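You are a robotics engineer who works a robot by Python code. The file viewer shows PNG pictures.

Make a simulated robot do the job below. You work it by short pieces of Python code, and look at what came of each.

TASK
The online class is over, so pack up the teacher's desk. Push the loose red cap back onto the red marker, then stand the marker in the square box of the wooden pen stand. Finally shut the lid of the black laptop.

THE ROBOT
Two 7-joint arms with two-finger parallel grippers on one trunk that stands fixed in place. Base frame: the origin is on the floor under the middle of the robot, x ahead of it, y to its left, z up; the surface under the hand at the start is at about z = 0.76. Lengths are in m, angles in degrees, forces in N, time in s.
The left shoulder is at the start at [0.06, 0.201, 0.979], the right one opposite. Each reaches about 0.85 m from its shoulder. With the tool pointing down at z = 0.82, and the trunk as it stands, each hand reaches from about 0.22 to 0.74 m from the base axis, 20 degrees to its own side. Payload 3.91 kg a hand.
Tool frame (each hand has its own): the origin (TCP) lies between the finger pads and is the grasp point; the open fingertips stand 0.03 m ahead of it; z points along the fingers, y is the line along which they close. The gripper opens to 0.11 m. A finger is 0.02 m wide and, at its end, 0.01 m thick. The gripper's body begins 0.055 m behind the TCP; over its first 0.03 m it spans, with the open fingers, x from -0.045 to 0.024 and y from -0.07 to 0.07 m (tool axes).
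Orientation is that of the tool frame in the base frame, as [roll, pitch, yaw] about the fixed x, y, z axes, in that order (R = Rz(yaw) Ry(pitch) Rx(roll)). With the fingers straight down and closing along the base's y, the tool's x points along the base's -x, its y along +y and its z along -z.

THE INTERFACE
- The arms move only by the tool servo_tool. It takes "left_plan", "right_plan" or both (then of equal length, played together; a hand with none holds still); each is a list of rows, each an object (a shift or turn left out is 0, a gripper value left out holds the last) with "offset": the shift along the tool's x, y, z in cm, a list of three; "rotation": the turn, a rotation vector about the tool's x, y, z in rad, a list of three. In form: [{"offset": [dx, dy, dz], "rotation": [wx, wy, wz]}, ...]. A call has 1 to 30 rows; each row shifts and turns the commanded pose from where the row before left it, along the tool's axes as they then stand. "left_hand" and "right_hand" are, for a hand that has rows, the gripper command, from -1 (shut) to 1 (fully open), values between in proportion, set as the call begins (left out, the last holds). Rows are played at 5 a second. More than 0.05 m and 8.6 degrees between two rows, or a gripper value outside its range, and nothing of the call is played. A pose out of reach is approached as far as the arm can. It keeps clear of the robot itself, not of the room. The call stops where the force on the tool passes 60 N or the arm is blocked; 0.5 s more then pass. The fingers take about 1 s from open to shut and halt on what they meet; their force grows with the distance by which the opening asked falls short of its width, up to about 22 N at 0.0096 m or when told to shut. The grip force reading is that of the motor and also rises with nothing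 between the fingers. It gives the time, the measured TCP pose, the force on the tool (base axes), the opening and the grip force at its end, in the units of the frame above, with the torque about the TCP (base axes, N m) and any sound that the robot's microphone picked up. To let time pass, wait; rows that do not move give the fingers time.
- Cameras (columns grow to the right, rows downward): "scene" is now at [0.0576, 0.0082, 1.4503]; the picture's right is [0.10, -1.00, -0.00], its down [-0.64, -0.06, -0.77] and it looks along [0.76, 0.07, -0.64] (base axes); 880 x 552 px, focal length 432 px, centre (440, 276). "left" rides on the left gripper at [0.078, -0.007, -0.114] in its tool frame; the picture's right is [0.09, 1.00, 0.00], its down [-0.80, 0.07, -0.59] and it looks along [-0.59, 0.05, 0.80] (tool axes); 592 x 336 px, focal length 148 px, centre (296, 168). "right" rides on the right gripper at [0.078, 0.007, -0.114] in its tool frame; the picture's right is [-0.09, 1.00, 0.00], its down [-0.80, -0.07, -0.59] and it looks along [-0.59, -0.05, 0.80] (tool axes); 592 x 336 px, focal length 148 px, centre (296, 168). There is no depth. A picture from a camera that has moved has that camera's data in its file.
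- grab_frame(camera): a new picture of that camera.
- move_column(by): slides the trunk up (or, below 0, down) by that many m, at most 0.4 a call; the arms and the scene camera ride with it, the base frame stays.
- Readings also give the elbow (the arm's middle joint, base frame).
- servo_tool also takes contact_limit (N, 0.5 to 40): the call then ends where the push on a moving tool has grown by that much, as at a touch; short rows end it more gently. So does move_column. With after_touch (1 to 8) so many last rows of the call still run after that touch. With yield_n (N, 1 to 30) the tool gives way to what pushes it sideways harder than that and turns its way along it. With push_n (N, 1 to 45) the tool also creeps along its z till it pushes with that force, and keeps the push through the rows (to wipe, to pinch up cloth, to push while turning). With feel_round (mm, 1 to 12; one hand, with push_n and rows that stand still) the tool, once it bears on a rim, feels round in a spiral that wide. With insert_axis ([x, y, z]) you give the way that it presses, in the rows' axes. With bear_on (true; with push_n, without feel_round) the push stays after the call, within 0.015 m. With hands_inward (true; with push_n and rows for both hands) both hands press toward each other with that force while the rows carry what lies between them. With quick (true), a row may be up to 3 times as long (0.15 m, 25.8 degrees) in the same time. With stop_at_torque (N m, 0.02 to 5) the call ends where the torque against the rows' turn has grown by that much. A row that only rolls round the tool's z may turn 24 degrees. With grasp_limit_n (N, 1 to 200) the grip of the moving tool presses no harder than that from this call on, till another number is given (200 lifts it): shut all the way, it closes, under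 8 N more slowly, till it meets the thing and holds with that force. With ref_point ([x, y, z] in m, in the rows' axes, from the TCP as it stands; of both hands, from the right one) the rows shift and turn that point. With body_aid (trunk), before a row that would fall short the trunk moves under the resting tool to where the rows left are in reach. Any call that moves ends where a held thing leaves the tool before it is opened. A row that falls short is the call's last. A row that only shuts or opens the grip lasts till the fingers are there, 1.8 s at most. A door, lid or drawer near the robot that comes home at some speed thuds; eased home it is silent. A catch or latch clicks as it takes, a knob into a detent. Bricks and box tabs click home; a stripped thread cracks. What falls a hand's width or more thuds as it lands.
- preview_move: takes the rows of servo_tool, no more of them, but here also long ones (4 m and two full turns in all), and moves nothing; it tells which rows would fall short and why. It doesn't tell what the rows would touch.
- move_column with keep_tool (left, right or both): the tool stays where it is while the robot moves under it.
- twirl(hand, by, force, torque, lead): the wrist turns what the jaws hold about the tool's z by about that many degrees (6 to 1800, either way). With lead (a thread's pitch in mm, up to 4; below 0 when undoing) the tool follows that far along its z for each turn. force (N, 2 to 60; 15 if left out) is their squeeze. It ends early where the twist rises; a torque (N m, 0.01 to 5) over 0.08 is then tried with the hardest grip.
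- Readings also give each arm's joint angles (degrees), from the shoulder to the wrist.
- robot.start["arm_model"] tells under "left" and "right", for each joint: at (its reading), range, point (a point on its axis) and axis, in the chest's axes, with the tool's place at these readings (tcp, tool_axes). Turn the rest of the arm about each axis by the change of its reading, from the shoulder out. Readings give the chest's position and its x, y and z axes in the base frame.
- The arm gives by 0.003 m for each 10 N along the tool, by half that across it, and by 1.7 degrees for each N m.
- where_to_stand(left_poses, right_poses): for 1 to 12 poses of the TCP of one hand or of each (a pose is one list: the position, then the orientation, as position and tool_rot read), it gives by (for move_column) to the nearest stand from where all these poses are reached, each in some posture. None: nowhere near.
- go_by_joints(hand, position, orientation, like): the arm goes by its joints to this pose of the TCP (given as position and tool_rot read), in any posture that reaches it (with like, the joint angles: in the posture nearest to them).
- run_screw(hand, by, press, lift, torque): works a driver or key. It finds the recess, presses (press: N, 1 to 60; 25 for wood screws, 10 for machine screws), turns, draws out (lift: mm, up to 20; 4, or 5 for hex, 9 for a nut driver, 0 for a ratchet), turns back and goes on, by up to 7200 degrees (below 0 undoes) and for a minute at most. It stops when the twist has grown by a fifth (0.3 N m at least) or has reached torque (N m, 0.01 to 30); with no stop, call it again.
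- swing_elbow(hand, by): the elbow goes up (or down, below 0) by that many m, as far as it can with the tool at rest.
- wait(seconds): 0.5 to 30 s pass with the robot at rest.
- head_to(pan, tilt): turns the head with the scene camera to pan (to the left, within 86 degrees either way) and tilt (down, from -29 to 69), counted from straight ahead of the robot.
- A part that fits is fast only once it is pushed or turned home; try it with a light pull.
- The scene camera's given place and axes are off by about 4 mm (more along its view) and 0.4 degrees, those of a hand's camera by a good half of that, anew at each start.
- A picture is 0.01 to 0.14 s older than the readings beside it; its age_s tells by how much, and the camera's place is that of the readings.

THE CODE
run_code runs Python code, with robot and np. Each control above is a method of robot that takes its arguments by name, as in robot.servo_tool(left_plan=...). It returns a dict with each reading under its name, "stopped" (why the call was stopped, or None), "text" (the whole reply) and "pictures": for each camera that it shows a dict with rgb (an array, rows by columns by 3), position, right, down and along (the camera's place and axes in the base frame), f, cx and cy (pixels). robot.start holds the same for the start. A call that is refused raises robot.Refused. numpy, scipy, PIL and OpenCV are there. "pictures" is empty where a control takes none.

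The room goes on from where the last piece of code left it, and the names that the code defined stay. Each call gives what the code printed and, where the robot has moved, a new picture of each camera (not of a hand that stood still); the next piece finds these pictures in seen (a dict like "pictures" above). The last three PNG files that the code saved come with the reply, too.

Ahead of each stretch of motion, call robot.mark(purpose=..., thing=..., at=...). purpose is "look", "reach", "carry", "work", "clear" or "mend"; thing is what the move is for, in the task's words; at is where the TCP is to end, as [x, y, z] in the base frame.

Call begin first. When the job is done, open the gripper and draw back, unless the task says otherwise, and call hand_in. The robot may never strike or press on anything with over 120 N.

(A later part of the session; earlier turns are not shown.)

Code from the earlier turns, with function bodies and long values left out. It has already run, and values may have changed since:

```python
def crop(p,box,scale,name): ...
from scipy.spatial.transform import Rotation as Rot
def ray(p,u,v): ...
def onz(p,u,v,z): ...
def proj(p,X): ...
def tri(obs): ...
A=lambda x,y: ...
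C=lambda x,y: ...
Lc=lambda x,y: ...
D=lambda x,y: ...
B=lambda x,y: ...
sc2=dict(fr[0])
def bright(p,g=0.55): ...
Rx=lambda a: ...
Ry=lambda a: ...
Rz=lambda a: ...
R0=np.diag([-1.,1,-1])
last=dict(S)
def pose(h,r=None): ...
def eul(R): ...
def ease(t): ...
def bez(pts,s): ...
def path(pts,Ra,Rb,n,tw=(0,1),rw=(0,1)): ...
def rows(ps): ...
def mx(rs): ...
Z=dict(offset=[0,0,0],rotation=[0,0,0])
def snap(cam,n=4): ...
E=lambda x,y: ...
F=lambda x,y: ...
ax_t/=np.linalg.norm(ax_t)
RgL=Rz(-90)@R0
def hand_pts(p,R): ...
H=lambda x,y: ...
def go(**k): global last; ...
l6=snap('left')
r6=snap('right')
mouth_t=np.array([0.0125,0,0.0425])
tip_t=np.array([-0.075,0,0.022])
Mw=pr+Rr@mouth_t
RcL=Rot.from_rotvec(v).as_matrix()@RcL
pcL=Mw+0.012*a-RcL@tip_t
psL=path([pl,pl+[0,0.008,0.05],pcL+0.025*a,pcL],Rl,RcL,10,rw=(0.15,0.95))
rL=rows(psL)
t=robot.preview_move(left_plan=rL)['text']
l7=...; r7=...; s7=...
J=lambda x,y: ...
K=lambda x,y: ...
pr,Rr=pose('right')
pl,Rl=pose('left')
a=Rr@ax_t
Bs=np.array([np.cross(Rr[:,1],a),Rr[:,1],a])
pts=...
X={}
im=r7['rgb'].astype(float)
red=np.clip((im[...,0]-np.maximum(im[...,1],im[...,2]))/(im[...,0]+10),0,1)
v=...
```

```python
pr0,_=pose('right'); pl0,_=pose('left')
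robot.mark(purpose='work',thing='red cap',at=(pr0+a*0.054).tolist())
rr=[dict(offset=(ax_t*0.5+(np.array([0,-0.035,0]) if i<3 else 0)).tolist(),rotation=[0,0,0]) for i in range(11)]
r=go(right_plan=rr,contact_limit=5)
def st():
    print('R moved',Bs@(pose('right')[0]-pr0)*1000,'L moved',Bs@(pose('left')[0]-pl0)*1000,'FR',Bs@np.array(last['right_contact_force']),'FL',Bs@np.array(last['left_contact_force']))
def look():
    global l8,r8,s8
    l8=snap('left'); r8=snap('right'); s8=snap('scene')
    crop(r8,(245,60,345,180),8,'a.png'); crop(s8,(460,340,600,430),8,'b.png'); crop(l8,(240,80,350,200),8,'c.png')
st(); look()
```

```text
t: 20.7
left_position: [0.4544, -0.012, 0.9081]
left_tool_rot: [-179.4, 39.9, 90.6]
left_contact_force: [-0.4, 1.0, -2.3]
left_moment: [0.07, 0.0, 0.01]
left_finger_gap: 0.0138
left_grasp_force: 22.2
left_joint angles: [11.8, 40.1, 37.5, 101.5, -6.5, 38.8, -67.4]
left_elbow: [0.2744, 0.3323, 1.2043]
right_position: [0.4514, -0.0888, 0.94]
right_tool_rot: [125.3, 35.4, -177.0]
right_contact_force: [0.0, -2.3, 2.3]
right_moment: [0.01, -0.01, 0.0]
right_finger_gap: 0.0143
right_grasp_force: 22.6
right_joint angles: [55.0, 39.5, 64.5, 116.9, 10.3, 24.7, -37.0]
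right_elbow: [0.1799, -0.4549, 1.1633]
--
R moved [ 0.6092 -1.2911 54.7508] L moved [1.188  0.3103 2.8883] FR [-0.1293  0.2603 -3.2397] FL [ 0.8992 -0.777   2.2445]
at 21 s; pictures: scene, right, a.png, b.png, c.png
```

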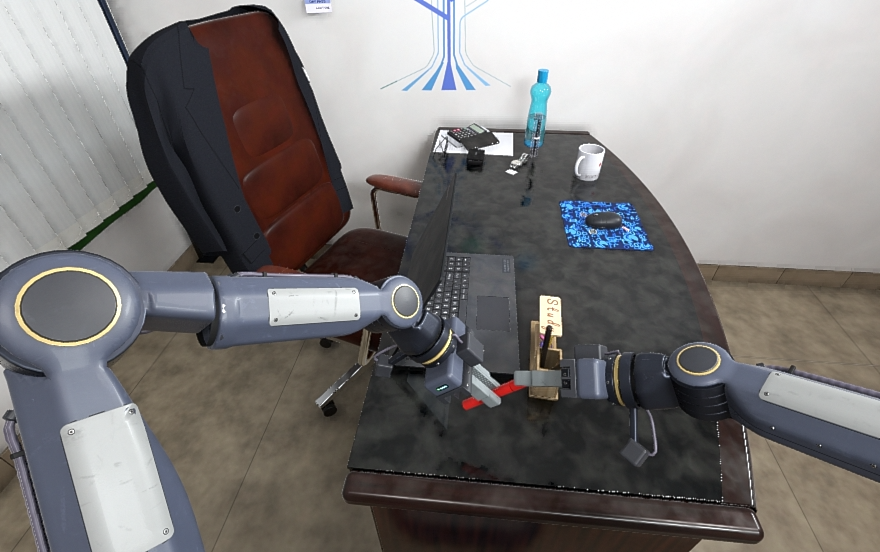

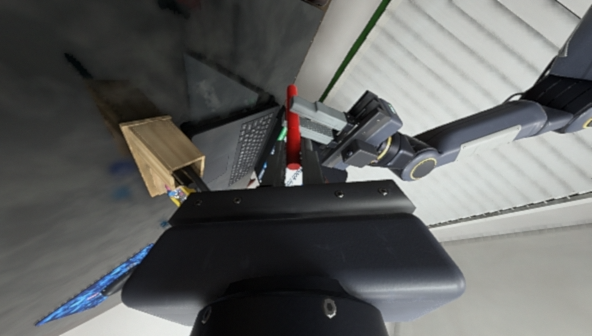

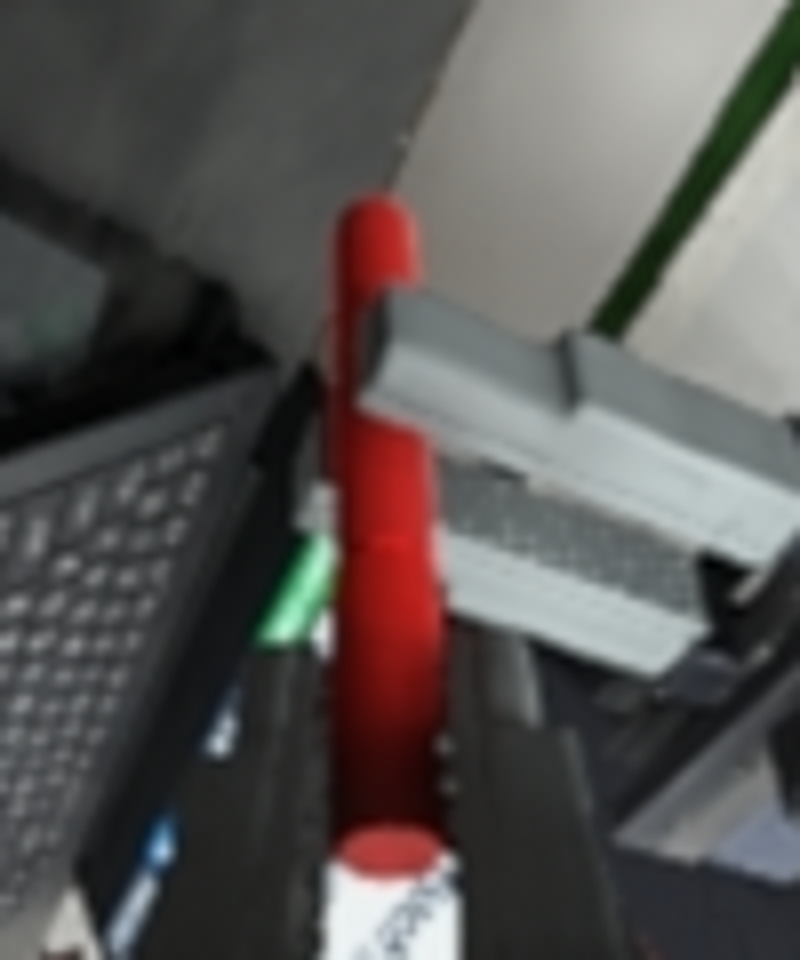

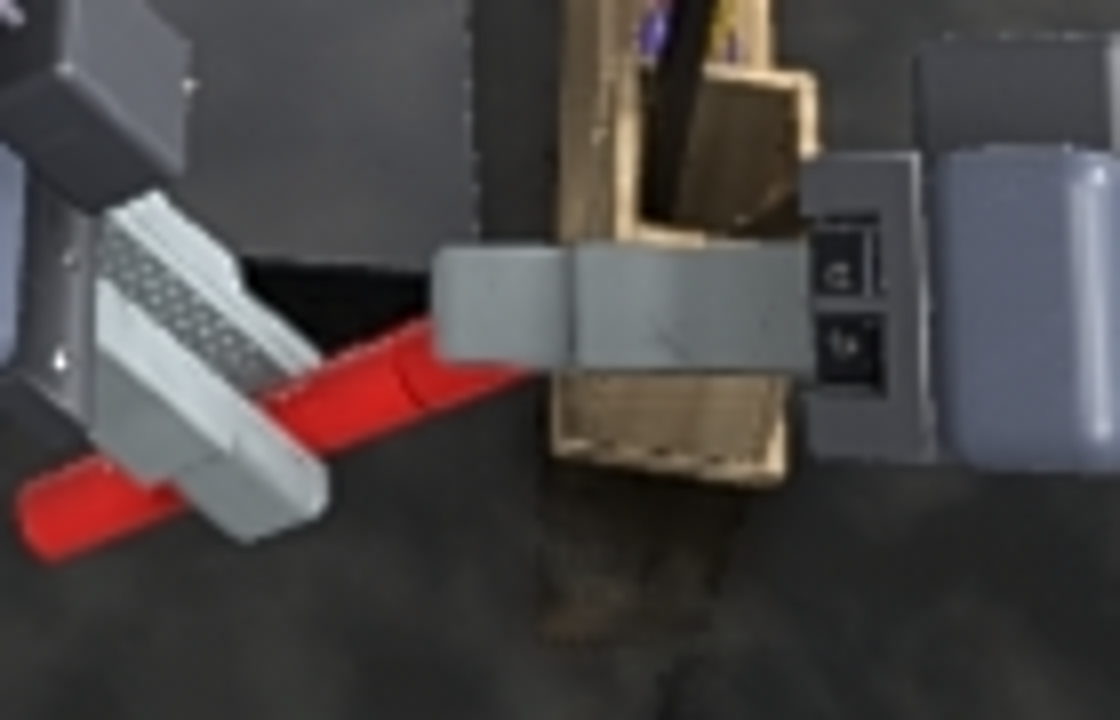

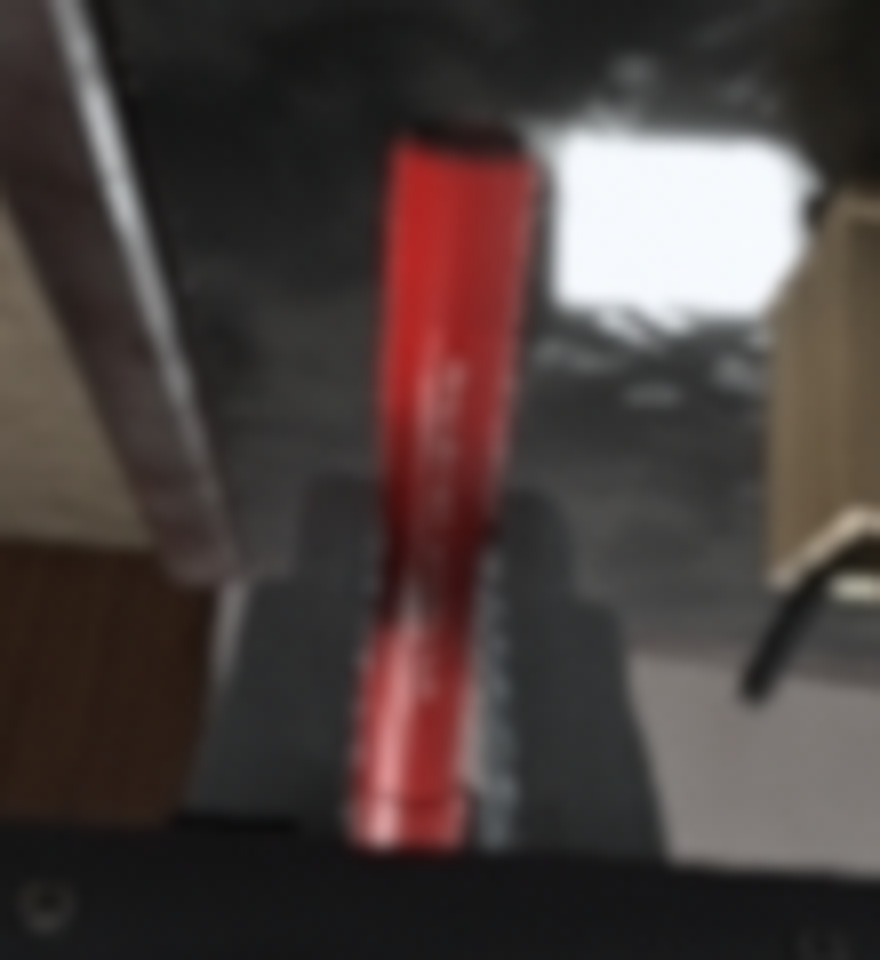

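```python
rr=[dict(offset=(ax_t*0.15).tolist(),rotation=[0,0,0]) for i in range(9)]
r=go(right_plan=rr,contact_limit=17)
st(); look()
```

```text
t: 22.7
left_position: [0.4567, -0.0091, 0.9059]
left_tool_rot: [-179.3, 39.3, 90.8]
left_contact_force: [2.2, 13.3, -10.7]
left_moment: [0.33, 0.01, -0.01]
left_finger_gap: 0.0138
left_grasp_force: 22.0
left_joint angles: [11.9, 40.0, 37.0, 101.6, -6.9, 38.9, -67.4]
left_elbow: [0.2744, 0.3323, 1.2043]
right_position: [0.4534, -0.0841, 0.9361]
right_tool_rot: [125.1, 35.4, -177.2]
right_contact_force: [-2.4, -13.4, 11.6]
right_moment: [0.17, 0.04, 0.06]
right_finger_gap: 0.0143
right_grasp_force: 21.9
right_joint angles: [53.9, 40.4, 63.8, 117.2, 10.1, 23.2, -37.1]
right_elbow: [0.1881, -0.4551, 1.1584]
heard: snap
--
R moved [-1.1615 -2.296  60.8463] L moved [-0.905  -0.7083  6.5107] FR [  2.0099   1.5254 -17.7063] FL [-2.1486 -0.8813 17.0536]
at 23 s; pictures: scene, right, left, a.png, b.png, c.png
```

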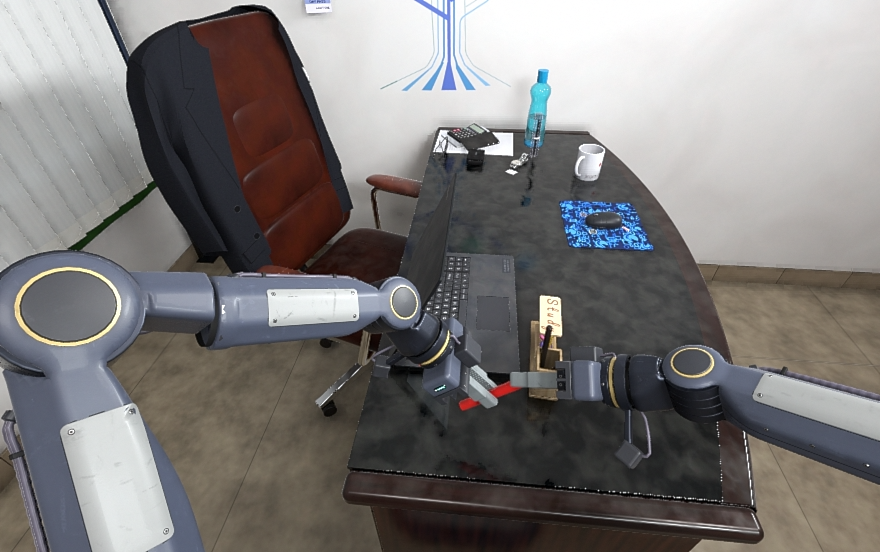

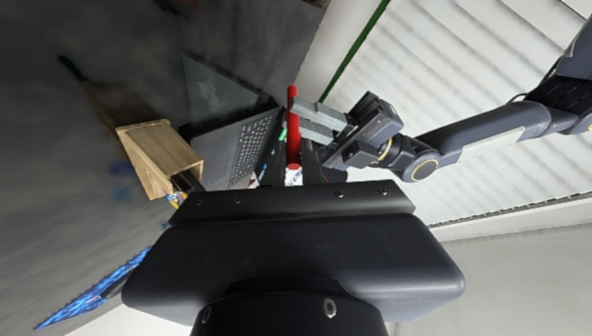

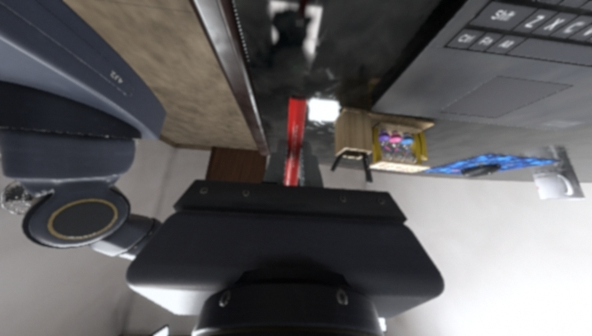

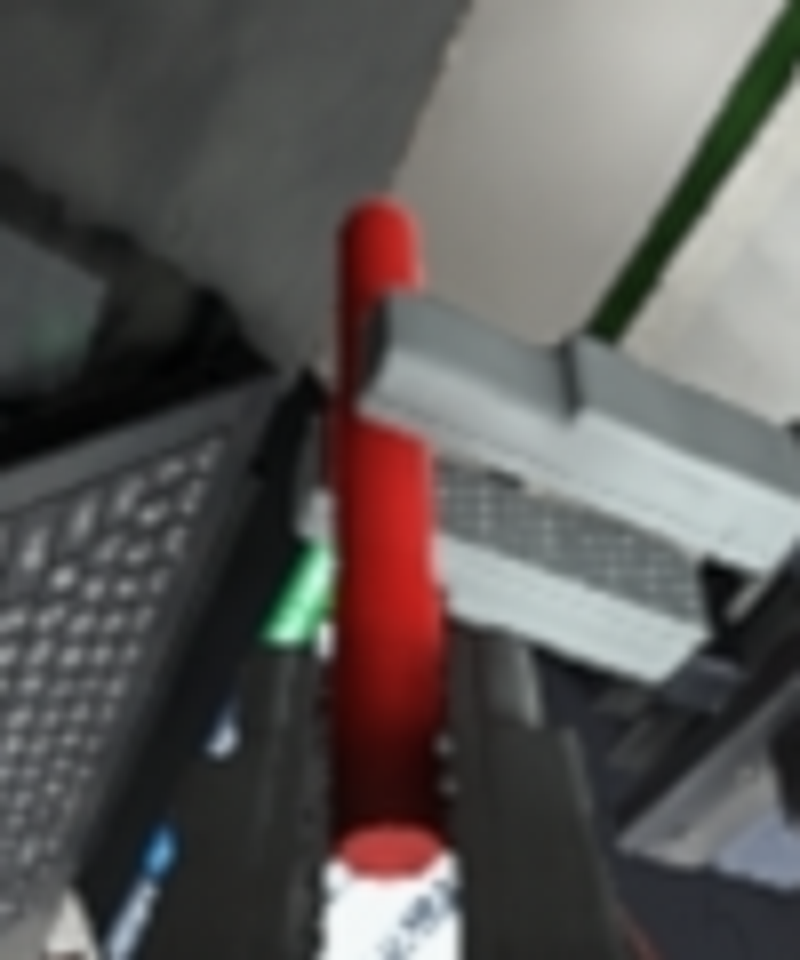

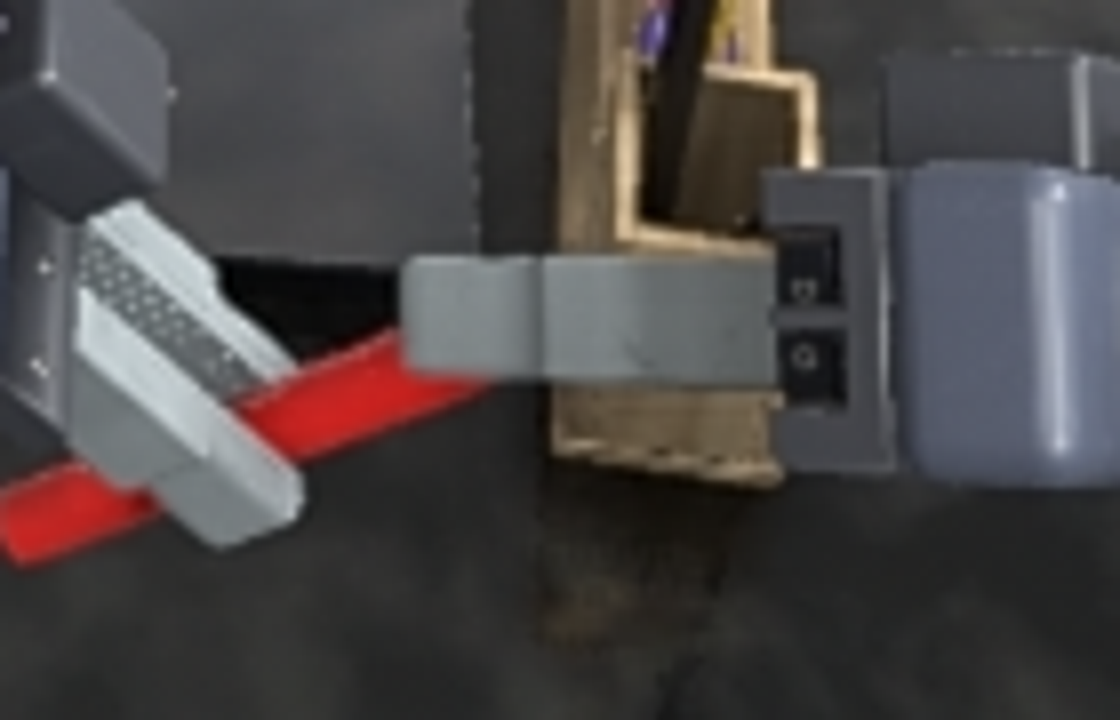

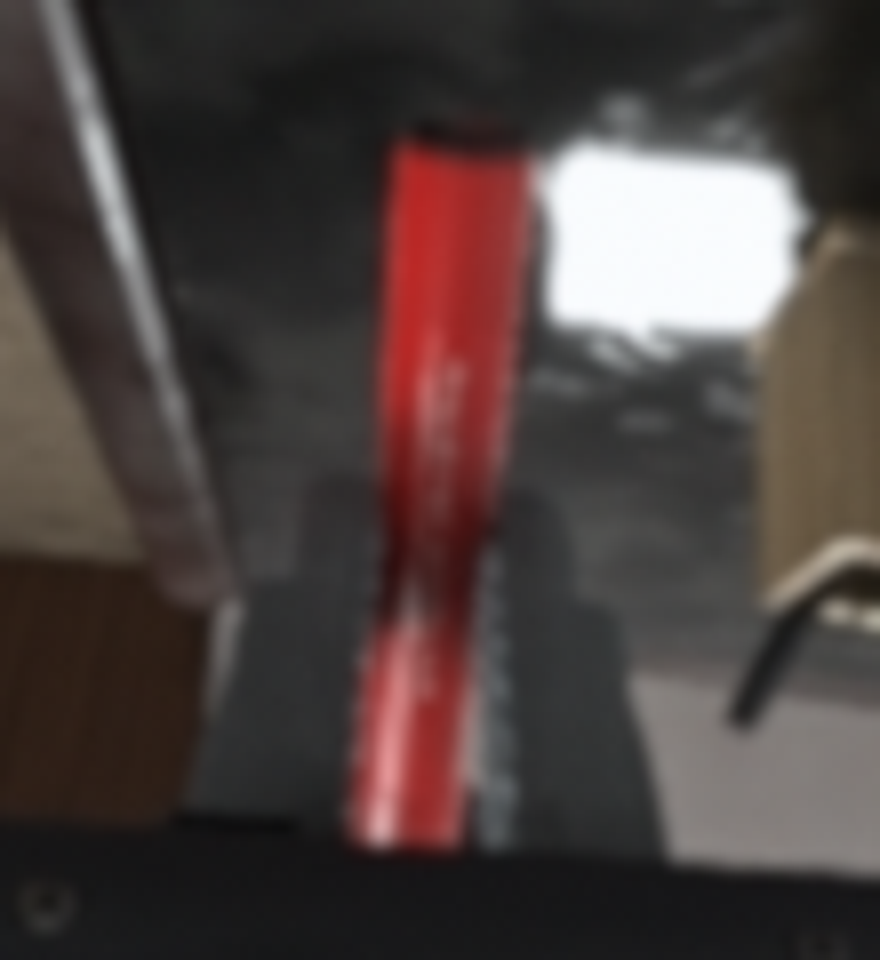

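```python
rr=[dict(offset=(-ax_t*d).tolist(),rotation=[0,0,0]) for d in (0.5,0.5,0.4,0.2,0.1)]+[Z,Z,Z]
r=go(right_plan=rr)
st(); look(); print(Bs@np.array(r['right_mean force']),Bs@np.array(r['left_mean force']))
```

```text
t: 24.4
left_position: [0.4543, -0.0152, 0.9104]
left_tool_rot: [-179.4, 40.3, 90.6]
left_contact_force: [0.4, -3.4, 2.8]
left_mean force: [0.12, -3.93, 2.97]
left_moment: [-0.02, 0.07, 0.1]
left_finger_gap: 0.0138
left_grasp_force: 22.0
left_joint angles: [11.8, 40.1, 37.8, 101.5, -6.3, 38.7, -67.3]
left_elbow: [0.2744, 0.3323, 1.2043]
right_position: [0.4517, -0.0901, 0.9422]
right_tool_rot: [125.7, 35.4, -176.6]
right_contact_force: [0.4, 4.3, -2.7]
right_mean force: [0.18, 4.21, -2.87]
right_moment: [-0.09, 0.02, -0.07]
right_finger_gap: 0.0143
right_grasp_force: 22.2
right_joint angles: [55.1, 39.0, 64.7, 116.8, 10.4, 25.3, -36.8]
right_elbow: [0.1816, -0.4577, 1.1688]
--
R moved [-0.0674 -0.696  52.3408] L moved [ 1.4388  0.124  -1.0414] FR [-0.716   0.3767  5.0285] FL [-0.3074 -0.2154 -4.4067]
[-0.4314  0.3245  5.0697] [ 0.0425 -0.2542 -4.9207]
at 24 s; pictures: scene, right, left, a.png, b.png, c.png
```

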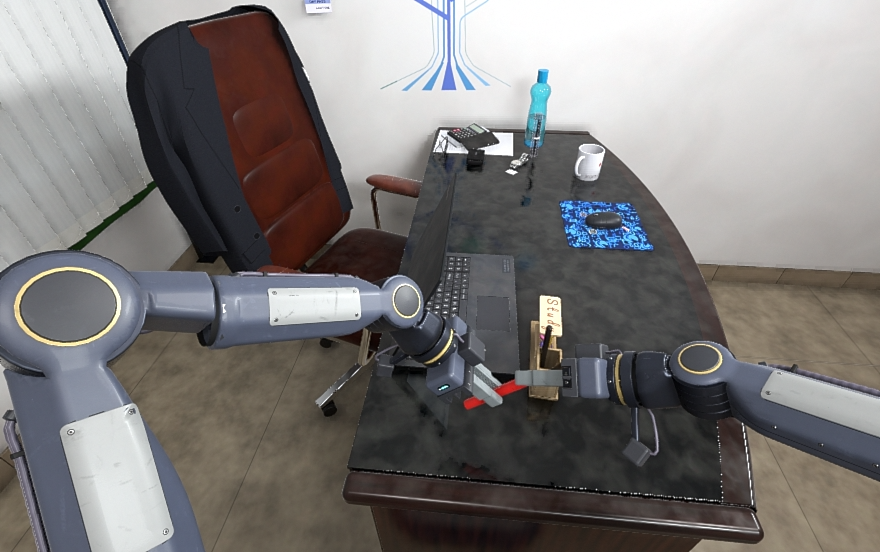

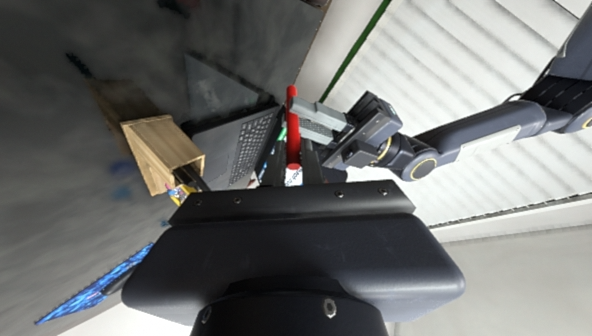

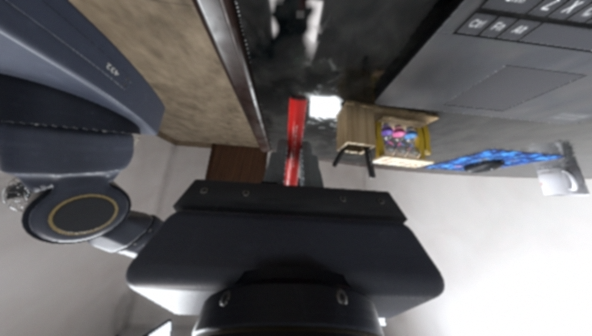

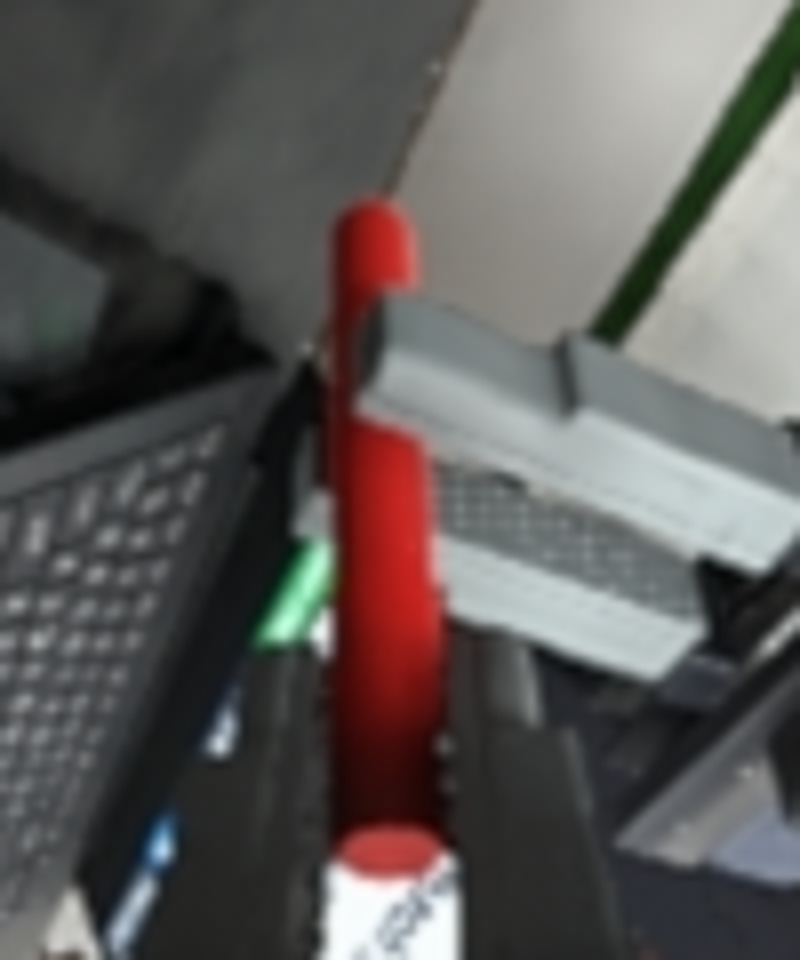

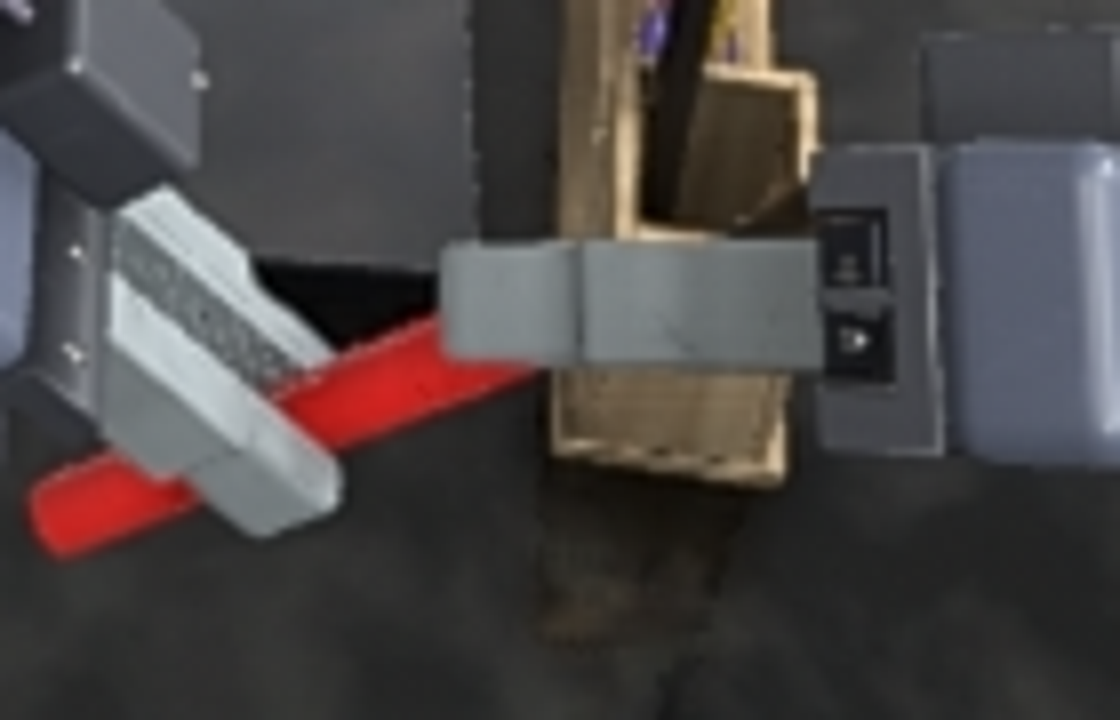

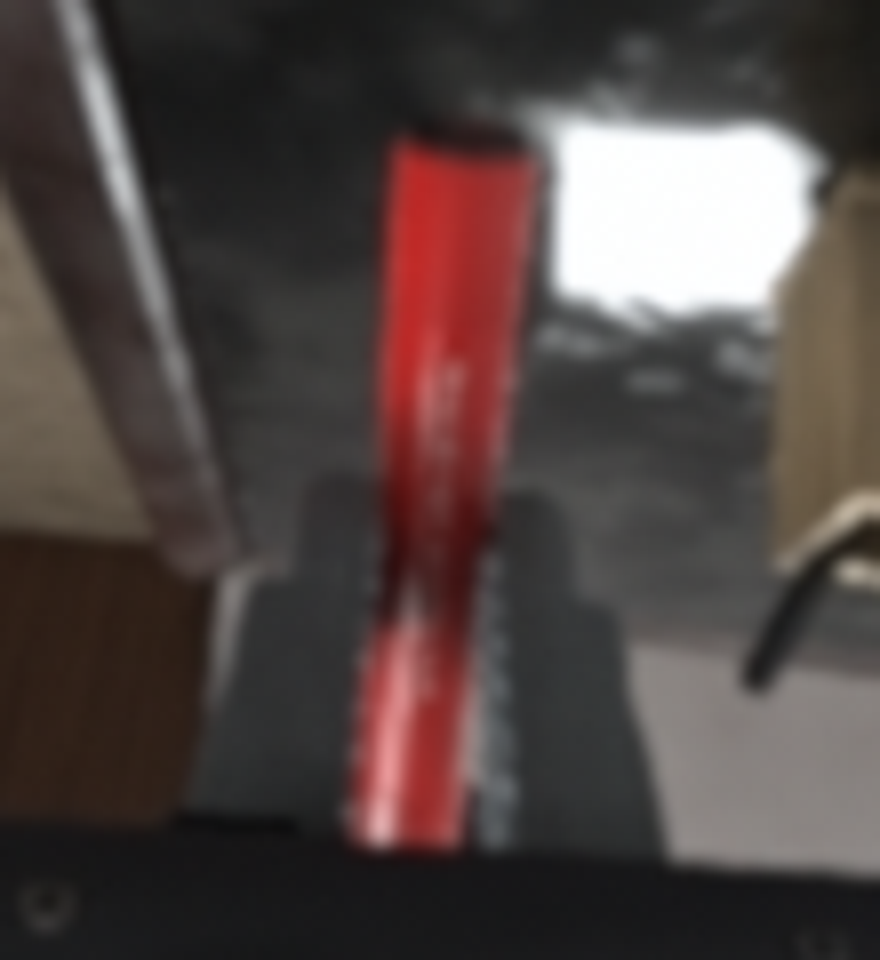

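```python
crop(bright(l7,0.7),(320,90,400,190),10,'a.png')
crop(bright(r7,0.6),(175,115,235,185),14,'b.png')
crop(bright(r8,0.6),(150,130,230,210),12,'c.png')
```

```text
at 24 s; pictures: a.png, b.png, c.png
```

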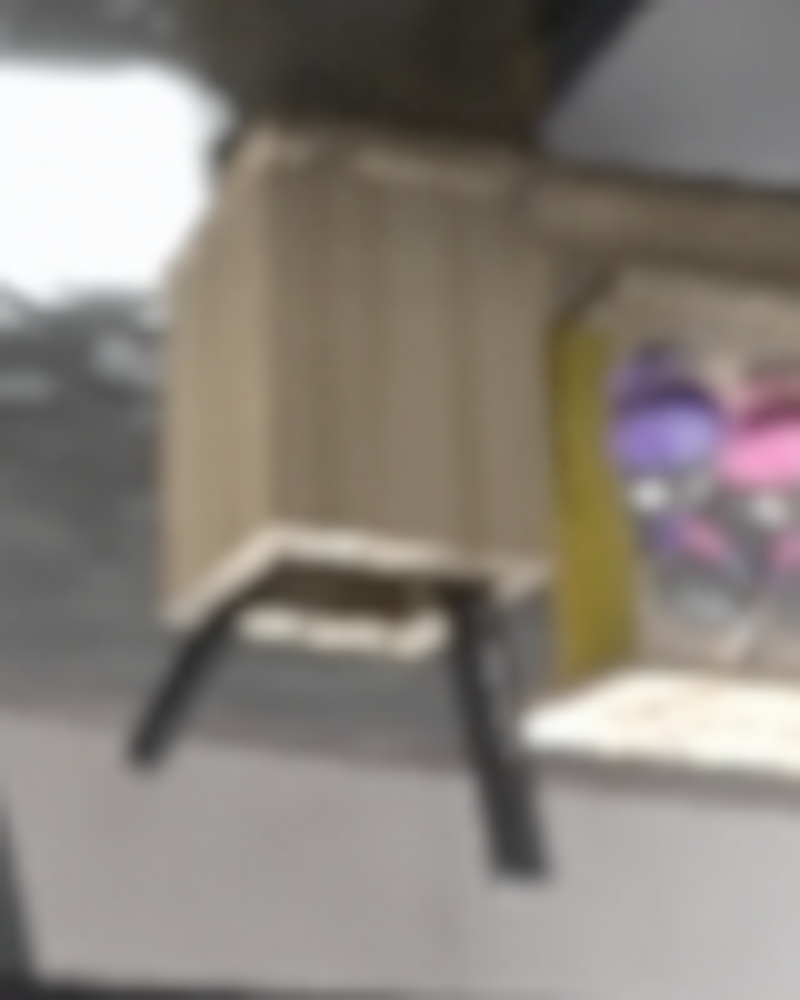

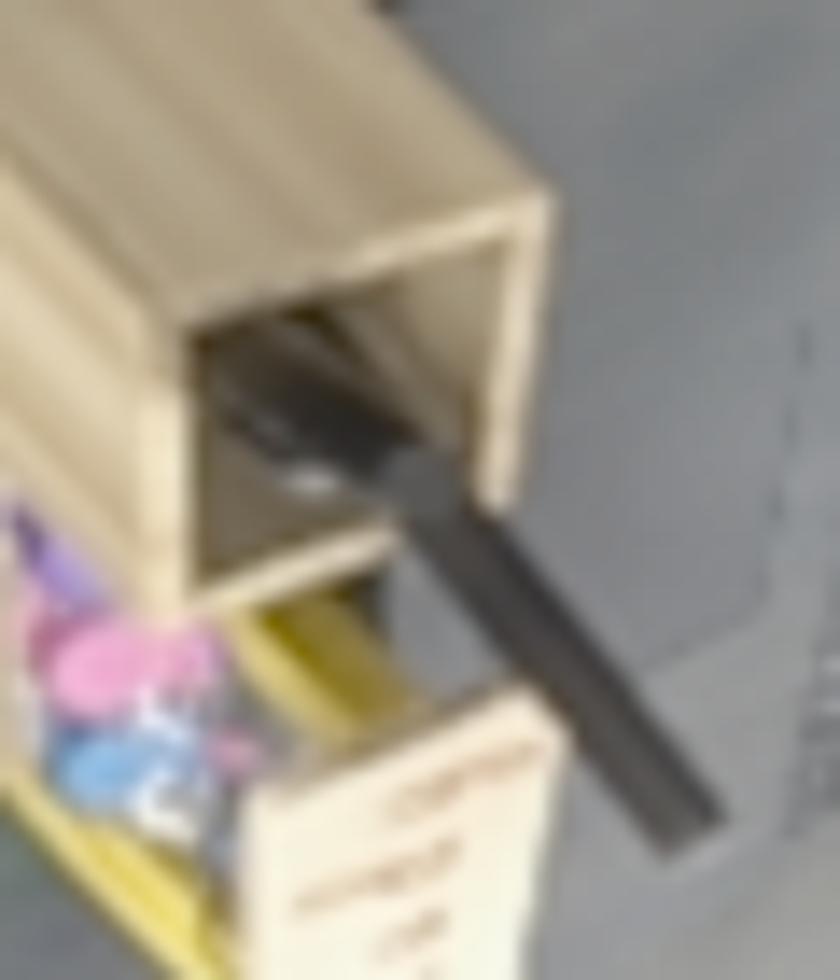

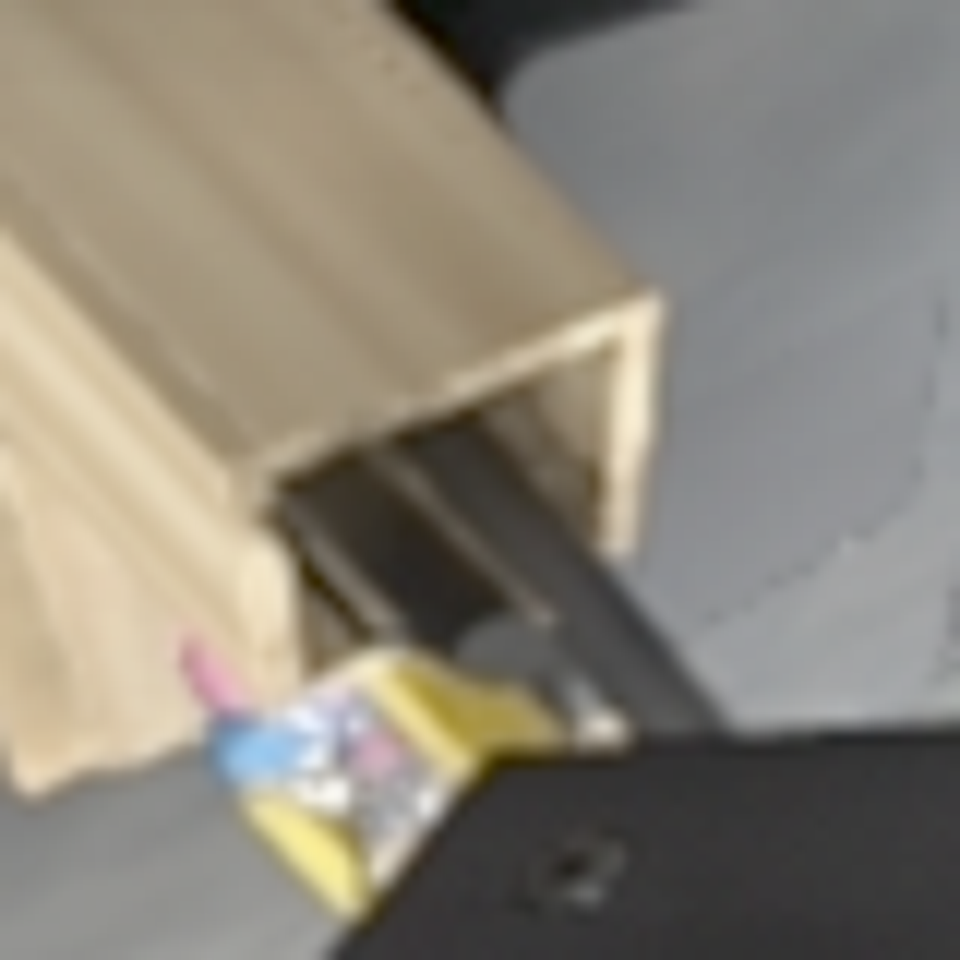

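```python
l7c=dict(l7); l7c['cx']=l7['cx']-3.4; l7c['cy']=l7['cy']+1.0
r7c=dict(r7); r7c['cx']=r7['cx']-1.5
U=lambda x,y:(sc2,525+x/14,315+y/14)
V=lambda x,y:(r7c,175+x/14,115+y/14)
W=lambda x,y:(l7c,320+x/10,90+y/10)
obs=dict(nl=[U(170,765),V(552,188),W(270,527)],nr=[U(533,797),V(150,308),W(165,625)],fr=[U(523,472),V(155,628),W(415,660)],fl=[U(178,447),V(512,505),W(552,565)],
 p1=[U(342,178),V(695,835),W(523,878)],p2=[U(540,690),V(422,485),W(142,765)])
Bx={}
for k,v in obs.items():
    Bx[k],e=tri(v); print(k,Bx[k],e,tri(v[1:])[0])
def plane(o1,o2):
    n=np.cross(ray(*o1)[1],ray(*o2)[1]); return n/np.linalg.norm(n)
def axis(pl):
    u,s,vt=np.linalg.svd(np.array(pl)); d=vt[-1]; return d*np.sign(d[2]),s
d1,s_=axis([plane(U(342,178),U(250,700)),plane(V(695,835),V(450,525)),plane(W(523,878),W(470,610))]);print(d1,s_)
d2,s_=axis([plane(U(540,690),U(440,750)),plane(V(422,485),V(250,375)),plane(W(142,765),W(222,625))]);print(d2,s_)
for z in (0.88,0.845,0.80,0.765): print(z,Bx['p1']+d1*(z-Bx['p1'][2])/d1[2],Bx['p2']+d2*(z-Bx['p2'][2])/d2[2])
```

```text
nl [ 0.5479 -0.1119  0.8386] [array([-2.4, -1.8]), array([-2.1,  0.3]), array([-2.1,  0.2])] [ 0.5495 -0.1082  0.839 ]
nr [ 0.5454 -0.1557  0.84  ] [array([-2.6, -1.5]), array([-2.4,  1.4]), array([-1.9, -0.2])] [ 0.5468 -0.152   0.8402]
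fr [ 0.5986 -0.1605  0.8401] [array([-2.6, -1.5]), array([-1.6,  1.7]), array([-2.2, -0.7])] [ 0.6001 -0.157   0.8404]
fl [ 0.6008 -0.1168  0.8393] [array([-2.3, -2.1]), array([-2. , -0.5]), array([-2.1,  0.6])] [ 0.603  -0.1136  0.8398]
p1 [ 0.6001 -0.1299  0.8921] [array([-2.2, -1.9]), array([-1.6, -0. ]), array([-2.2,  0. ])] [ 0.6023 -0.127   0.8926]
p2 [ 0.5387 -0.1504  0.8713] [array([-2.5, -2.5]), array([-2.9,  0. ]), array([-2.1,  0. ])] [ 0.5412 -0.1466  0.8718]
[ 0.1654 -0.0194  0.986 ] [1.49   0.8826 0.03  ]
[-0.4737 -0.0554  0.8789] [1.4056 1.012  0.0124]
0.88 [ 0.5981 -0.1297  0.88  ] [ 0.534 -0.151  0.88 ]
0.845 [ 0.5922 -0.129   0.845 ] [ 0.5529 -0.1488  0.845 ]
0.8 [ 0.5847 -0.1281  0.8   ] [ 0.5771 -0.1459  0.8   ]
0.765 [ 0.5788 -0.1274  0.765 ] [ 0.596  -0.1437  0.765 ]
at 24 s; pictures: none, as the robot has not moved
```

```python
butt_t=mouth_t+0.092*ax_t
pr,Rr=pose('right'); pl,Rl=pose('left')
RpR=Rz(30)@Ry(-20)@R0
b0=pr+Rr@butt_t; b1=np.array([0.5615,-0.1295,0.858])
N=16
pb=path([b0,b0+[0.01,-0.05,0.02],b1+[-0.01,0.01,0.06],b1],Rr,RpR,N,tw=(0.12,1),rw=(0.12,0.9))
psR=[(q-Q@butt_t,Q) for q,Q in pb]
HG=np.array([0,0.157,0.782])
def lid(ang):
    t=np.radians(ang); return np.array([0,-np.cos(t),np.sin(t)]),np.array([0,np.sin(t),np.cos(t)])
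RlA=Rz(-65)@Ry(-55)@R0; RlB=Rz(-40)@Ry(-35)@R0
e,n=lid(65)
tipA=HG+[0.72,0,0]+0.215*e+0.005*n
preLid=tipA+0.05*n-0.03*RlA[:,2]
psL=path([pl,pl-0.12*Rl[:,2],[0.54,0.18,1.05],preLid],Rl,RlA,N,rw=(0.2,1))
def lid_dist(Pn,ang):
    e,n=lid(ang); d=Pn-HG
    return np.sqrt((Pn[:,0]-np.clip(Pn[:,0],0.58,0.96))**2+(d@e-np.clip(d@e,0,0.245))**2+(d@n)**2).min()
print([round(lid_dist(hand_pts(*u),65),3) for u in psL])
print([round(lid_dist(hand_pts(*u),65),3) for u in psR])
for (q,_),(w,_) in zip(pb,psL): print(q,w)
rR,rL=rows(psR),rows(psL); print(mx(rR),mx(rL))
print(robot.preview_move(right_plan=rR,left_plan=rL)['text'])
e0,n0=lid(0)
print(robot.preview_move(left_plan=rows(psL+[(tipA-0.03*RlA[:,2],RlA),(HG+[0.72,0,0]+0.215*e0-0.03*RlB[:,2],RlB)]))['text'])
```

```text
[np.float64(0.041), np.float64(0.042), np.float64(0.046), np.float64(0.039), np.float64(0.036), np.float64(0.044), np.float64(0.06), np.float64(0.041), np.float64(0.038), np.float64(0.037), np.float64(0.045), np.float64(0.05), np.float64(0.05), np.float64(0.047), np.float64(0.044), np.float64(0.041), np.float64(0.039)]
[np.float64(0.174), np.float64(0.174), np.float64(0.174), np.float64(0.174), np.float64(0.173), np.float64(0.172), np.float64(0.168), np.float64(0.163), np.float64(0.158), np.float64(0.153), np.float64(0.15), np.float64(0.148), np.float64(0.147), np.float64(0.136), np.float64(0.127), np.float64(0.123), np.float64(0.122)]
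[0.4534 0.0149 0.8555] [ 0.4543 -0.0152  0.9104]
[0.4534 0.0149 0.8555] [ 0.4544 -0.0124  0.9136]
[0.4534 0.0149 0.8555] [ 0.4549 -0.0044  0.9226]
[0.4541 0.0119 0.8567] [0.4569 0.0085 0.9359]
[0.4564 0.0043 0.8598] [0.4615 0.0258 0.9522]
[ 0.4612 -0.0066  0.8644] [0.4702 0.0467 0.9698]
[ 0.4685 -0.02    0.8698] [0.484  0.0698 0.9871]
[ 0.4782 -0.0349  0.8756] [0.5037 0.0931 1.0026]
[ 0.4899 -0.0508  0.8811] [0.5292 0.1142 1.0148]
[ 0.503  -0.067   0.8856] [0.5593 0.1307 1.023 ]
[ 0.5168 -0.0829  0.8884] [0.5915 0.1413 1.0269]
[ 0.5305 -0.0979  0.8885] [0.6231 0.1462 1.0274]
[ 0.5431 -0.1111  0.8851] [0.6517 0.1468 1.0257]
[ 0.553  -0.1211  0.8777] [0.6757 0.1447 1.0229]
[ 0.5587 -0.1267  0.8682] [0.694  0.1417 1.0201]
[ 0.561  -0.129   0.8608] [0.7055 0.1392 1.0181]
[ 0.5615 -0.1295  0.858 ] [0.7096 0.1383 1.0173]
(np.float64(1.7331386702098273), np.float64(5.958427378023745)) (np.float64(3.528163435518795), np.float64(3.3689011337009696))
every row is in reach
every row is in reach
at 24 s; pictures: scene
```

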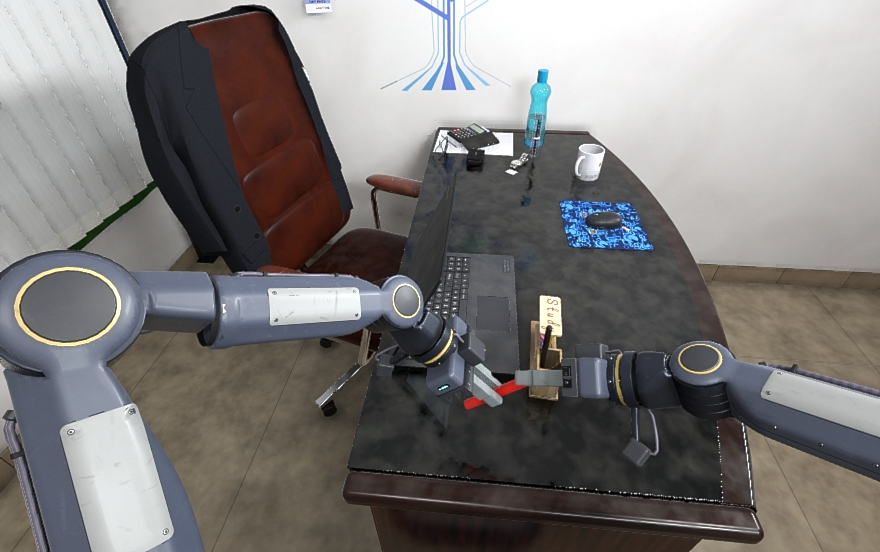

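```python
robot.mark(purpose='clear',thing='red marker',at=pose('left')[0].tolist())
r=go(left_plan=[Z],left_hand=-0.2)
pr,Rr=pose('right'); pl,Rl=pose('left')
b0=pr+Rr@butt_t
pb=path([b0,b0+[0.01,-0.05,0.02],b1+[-0.01,0.01,0.06],b1],Rr,RpR,N,tw=(0.12,1),rw=(0.12,0.9))
psR=[(q-Q@butt_t,Q) for q,Q in pb]
psL=path([pl,pl-0.13*Rl[:,2],[0.53,0.19,1.05],preLid],Rl,RlA,N,rw=(0.2,1))
robot.mark(purpose='carry',thing='red marker',at=(psR[-1][0]-[0,0,0.094]).tolist())
if last['left_finger_gap']>0.035 and r['stopped'] is None:
    r=go(right_plan=rows(psR),left_plan=rows(psL))
l9=snap('left'); r9=snap('right'); s9=snap('scene')
crop(bright(r9,0.7),(240,45,340,165),9,'a.png'); crop(bright(s9,0.7),(510,290,610,410),9,'b.png')
```

```text
t: 26.1
left_position: [0.454, -0.0152, 0.9106]
left_tool_rot: [-179.2, 40.1, 91.0]
left_contact_force: [0.5, 0.9, -1.3]
left_mean force: [0.19, -1.2, 0.18]
left_moment: [0.01, -0.01, -0.05]
left_finger_gap: 0.0434
left_grasp_force: 0.1
left_joint angles: [11.6, 40.0, 37.6, 101.5, -6.3, 38.8, -67.0]
left_elbow: [0.2738, 0.3311, 1.2071]
right_position: [0.4525, -0.0921, 0.9433]
right_tool_rot: [125.4, 35.4, -177.0]
right_contact_force: [-1.3, 0.5, -0.3]
right_mean force: [-0.2, 1.02, -0.31]
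right_moment: [0.0, 0.0, -0.01]
right_finger_gap: 0.0143
right_grasp_force: 22.5
right_joint angles: [55.5, 39.0, 64.9, 116.6, 10.5, 25.6, -36.9]
right_elbow: [0.1797, -0.4553, 1.1632]
--
t: 30.3
left_position: [0.709, 0.1386, 1.0185]
left_tool_rot: [179.7, 54.8, 114.6]
left_contact_force: [-0.6, 0.0, -0.9]
left_moment: [-0.01, 0.02, -0.05]
left_finger_gap: 0.0434
left_grasp_force: 0.1
left_joint angles: [15.6, 55.4, 36.5, 43.0, 0.5, 63.6, -68.8]
left_elbow: [0.3255, 0.3368, 1.1342]
right_position: [0.5583, -0.1311, 0.9938]
right_tool_rot: [179.9, 20.0, -149.8]
right_contact_force: [0.6, -0.6, -0.7]
right_moment: [0.02, 0.0, 0.01]
right_finger_gap: 0.0143
right_grasp_force: 22.4
right_joint angles: [7.9, 30.7, 31.8, 84.1, -35.1, 59.5, 0.7]
right_elbow: [0.2301, -0.3233, 1.2432]
--
at 30 s; pictures: scene, right, left, a.png, b.png
```

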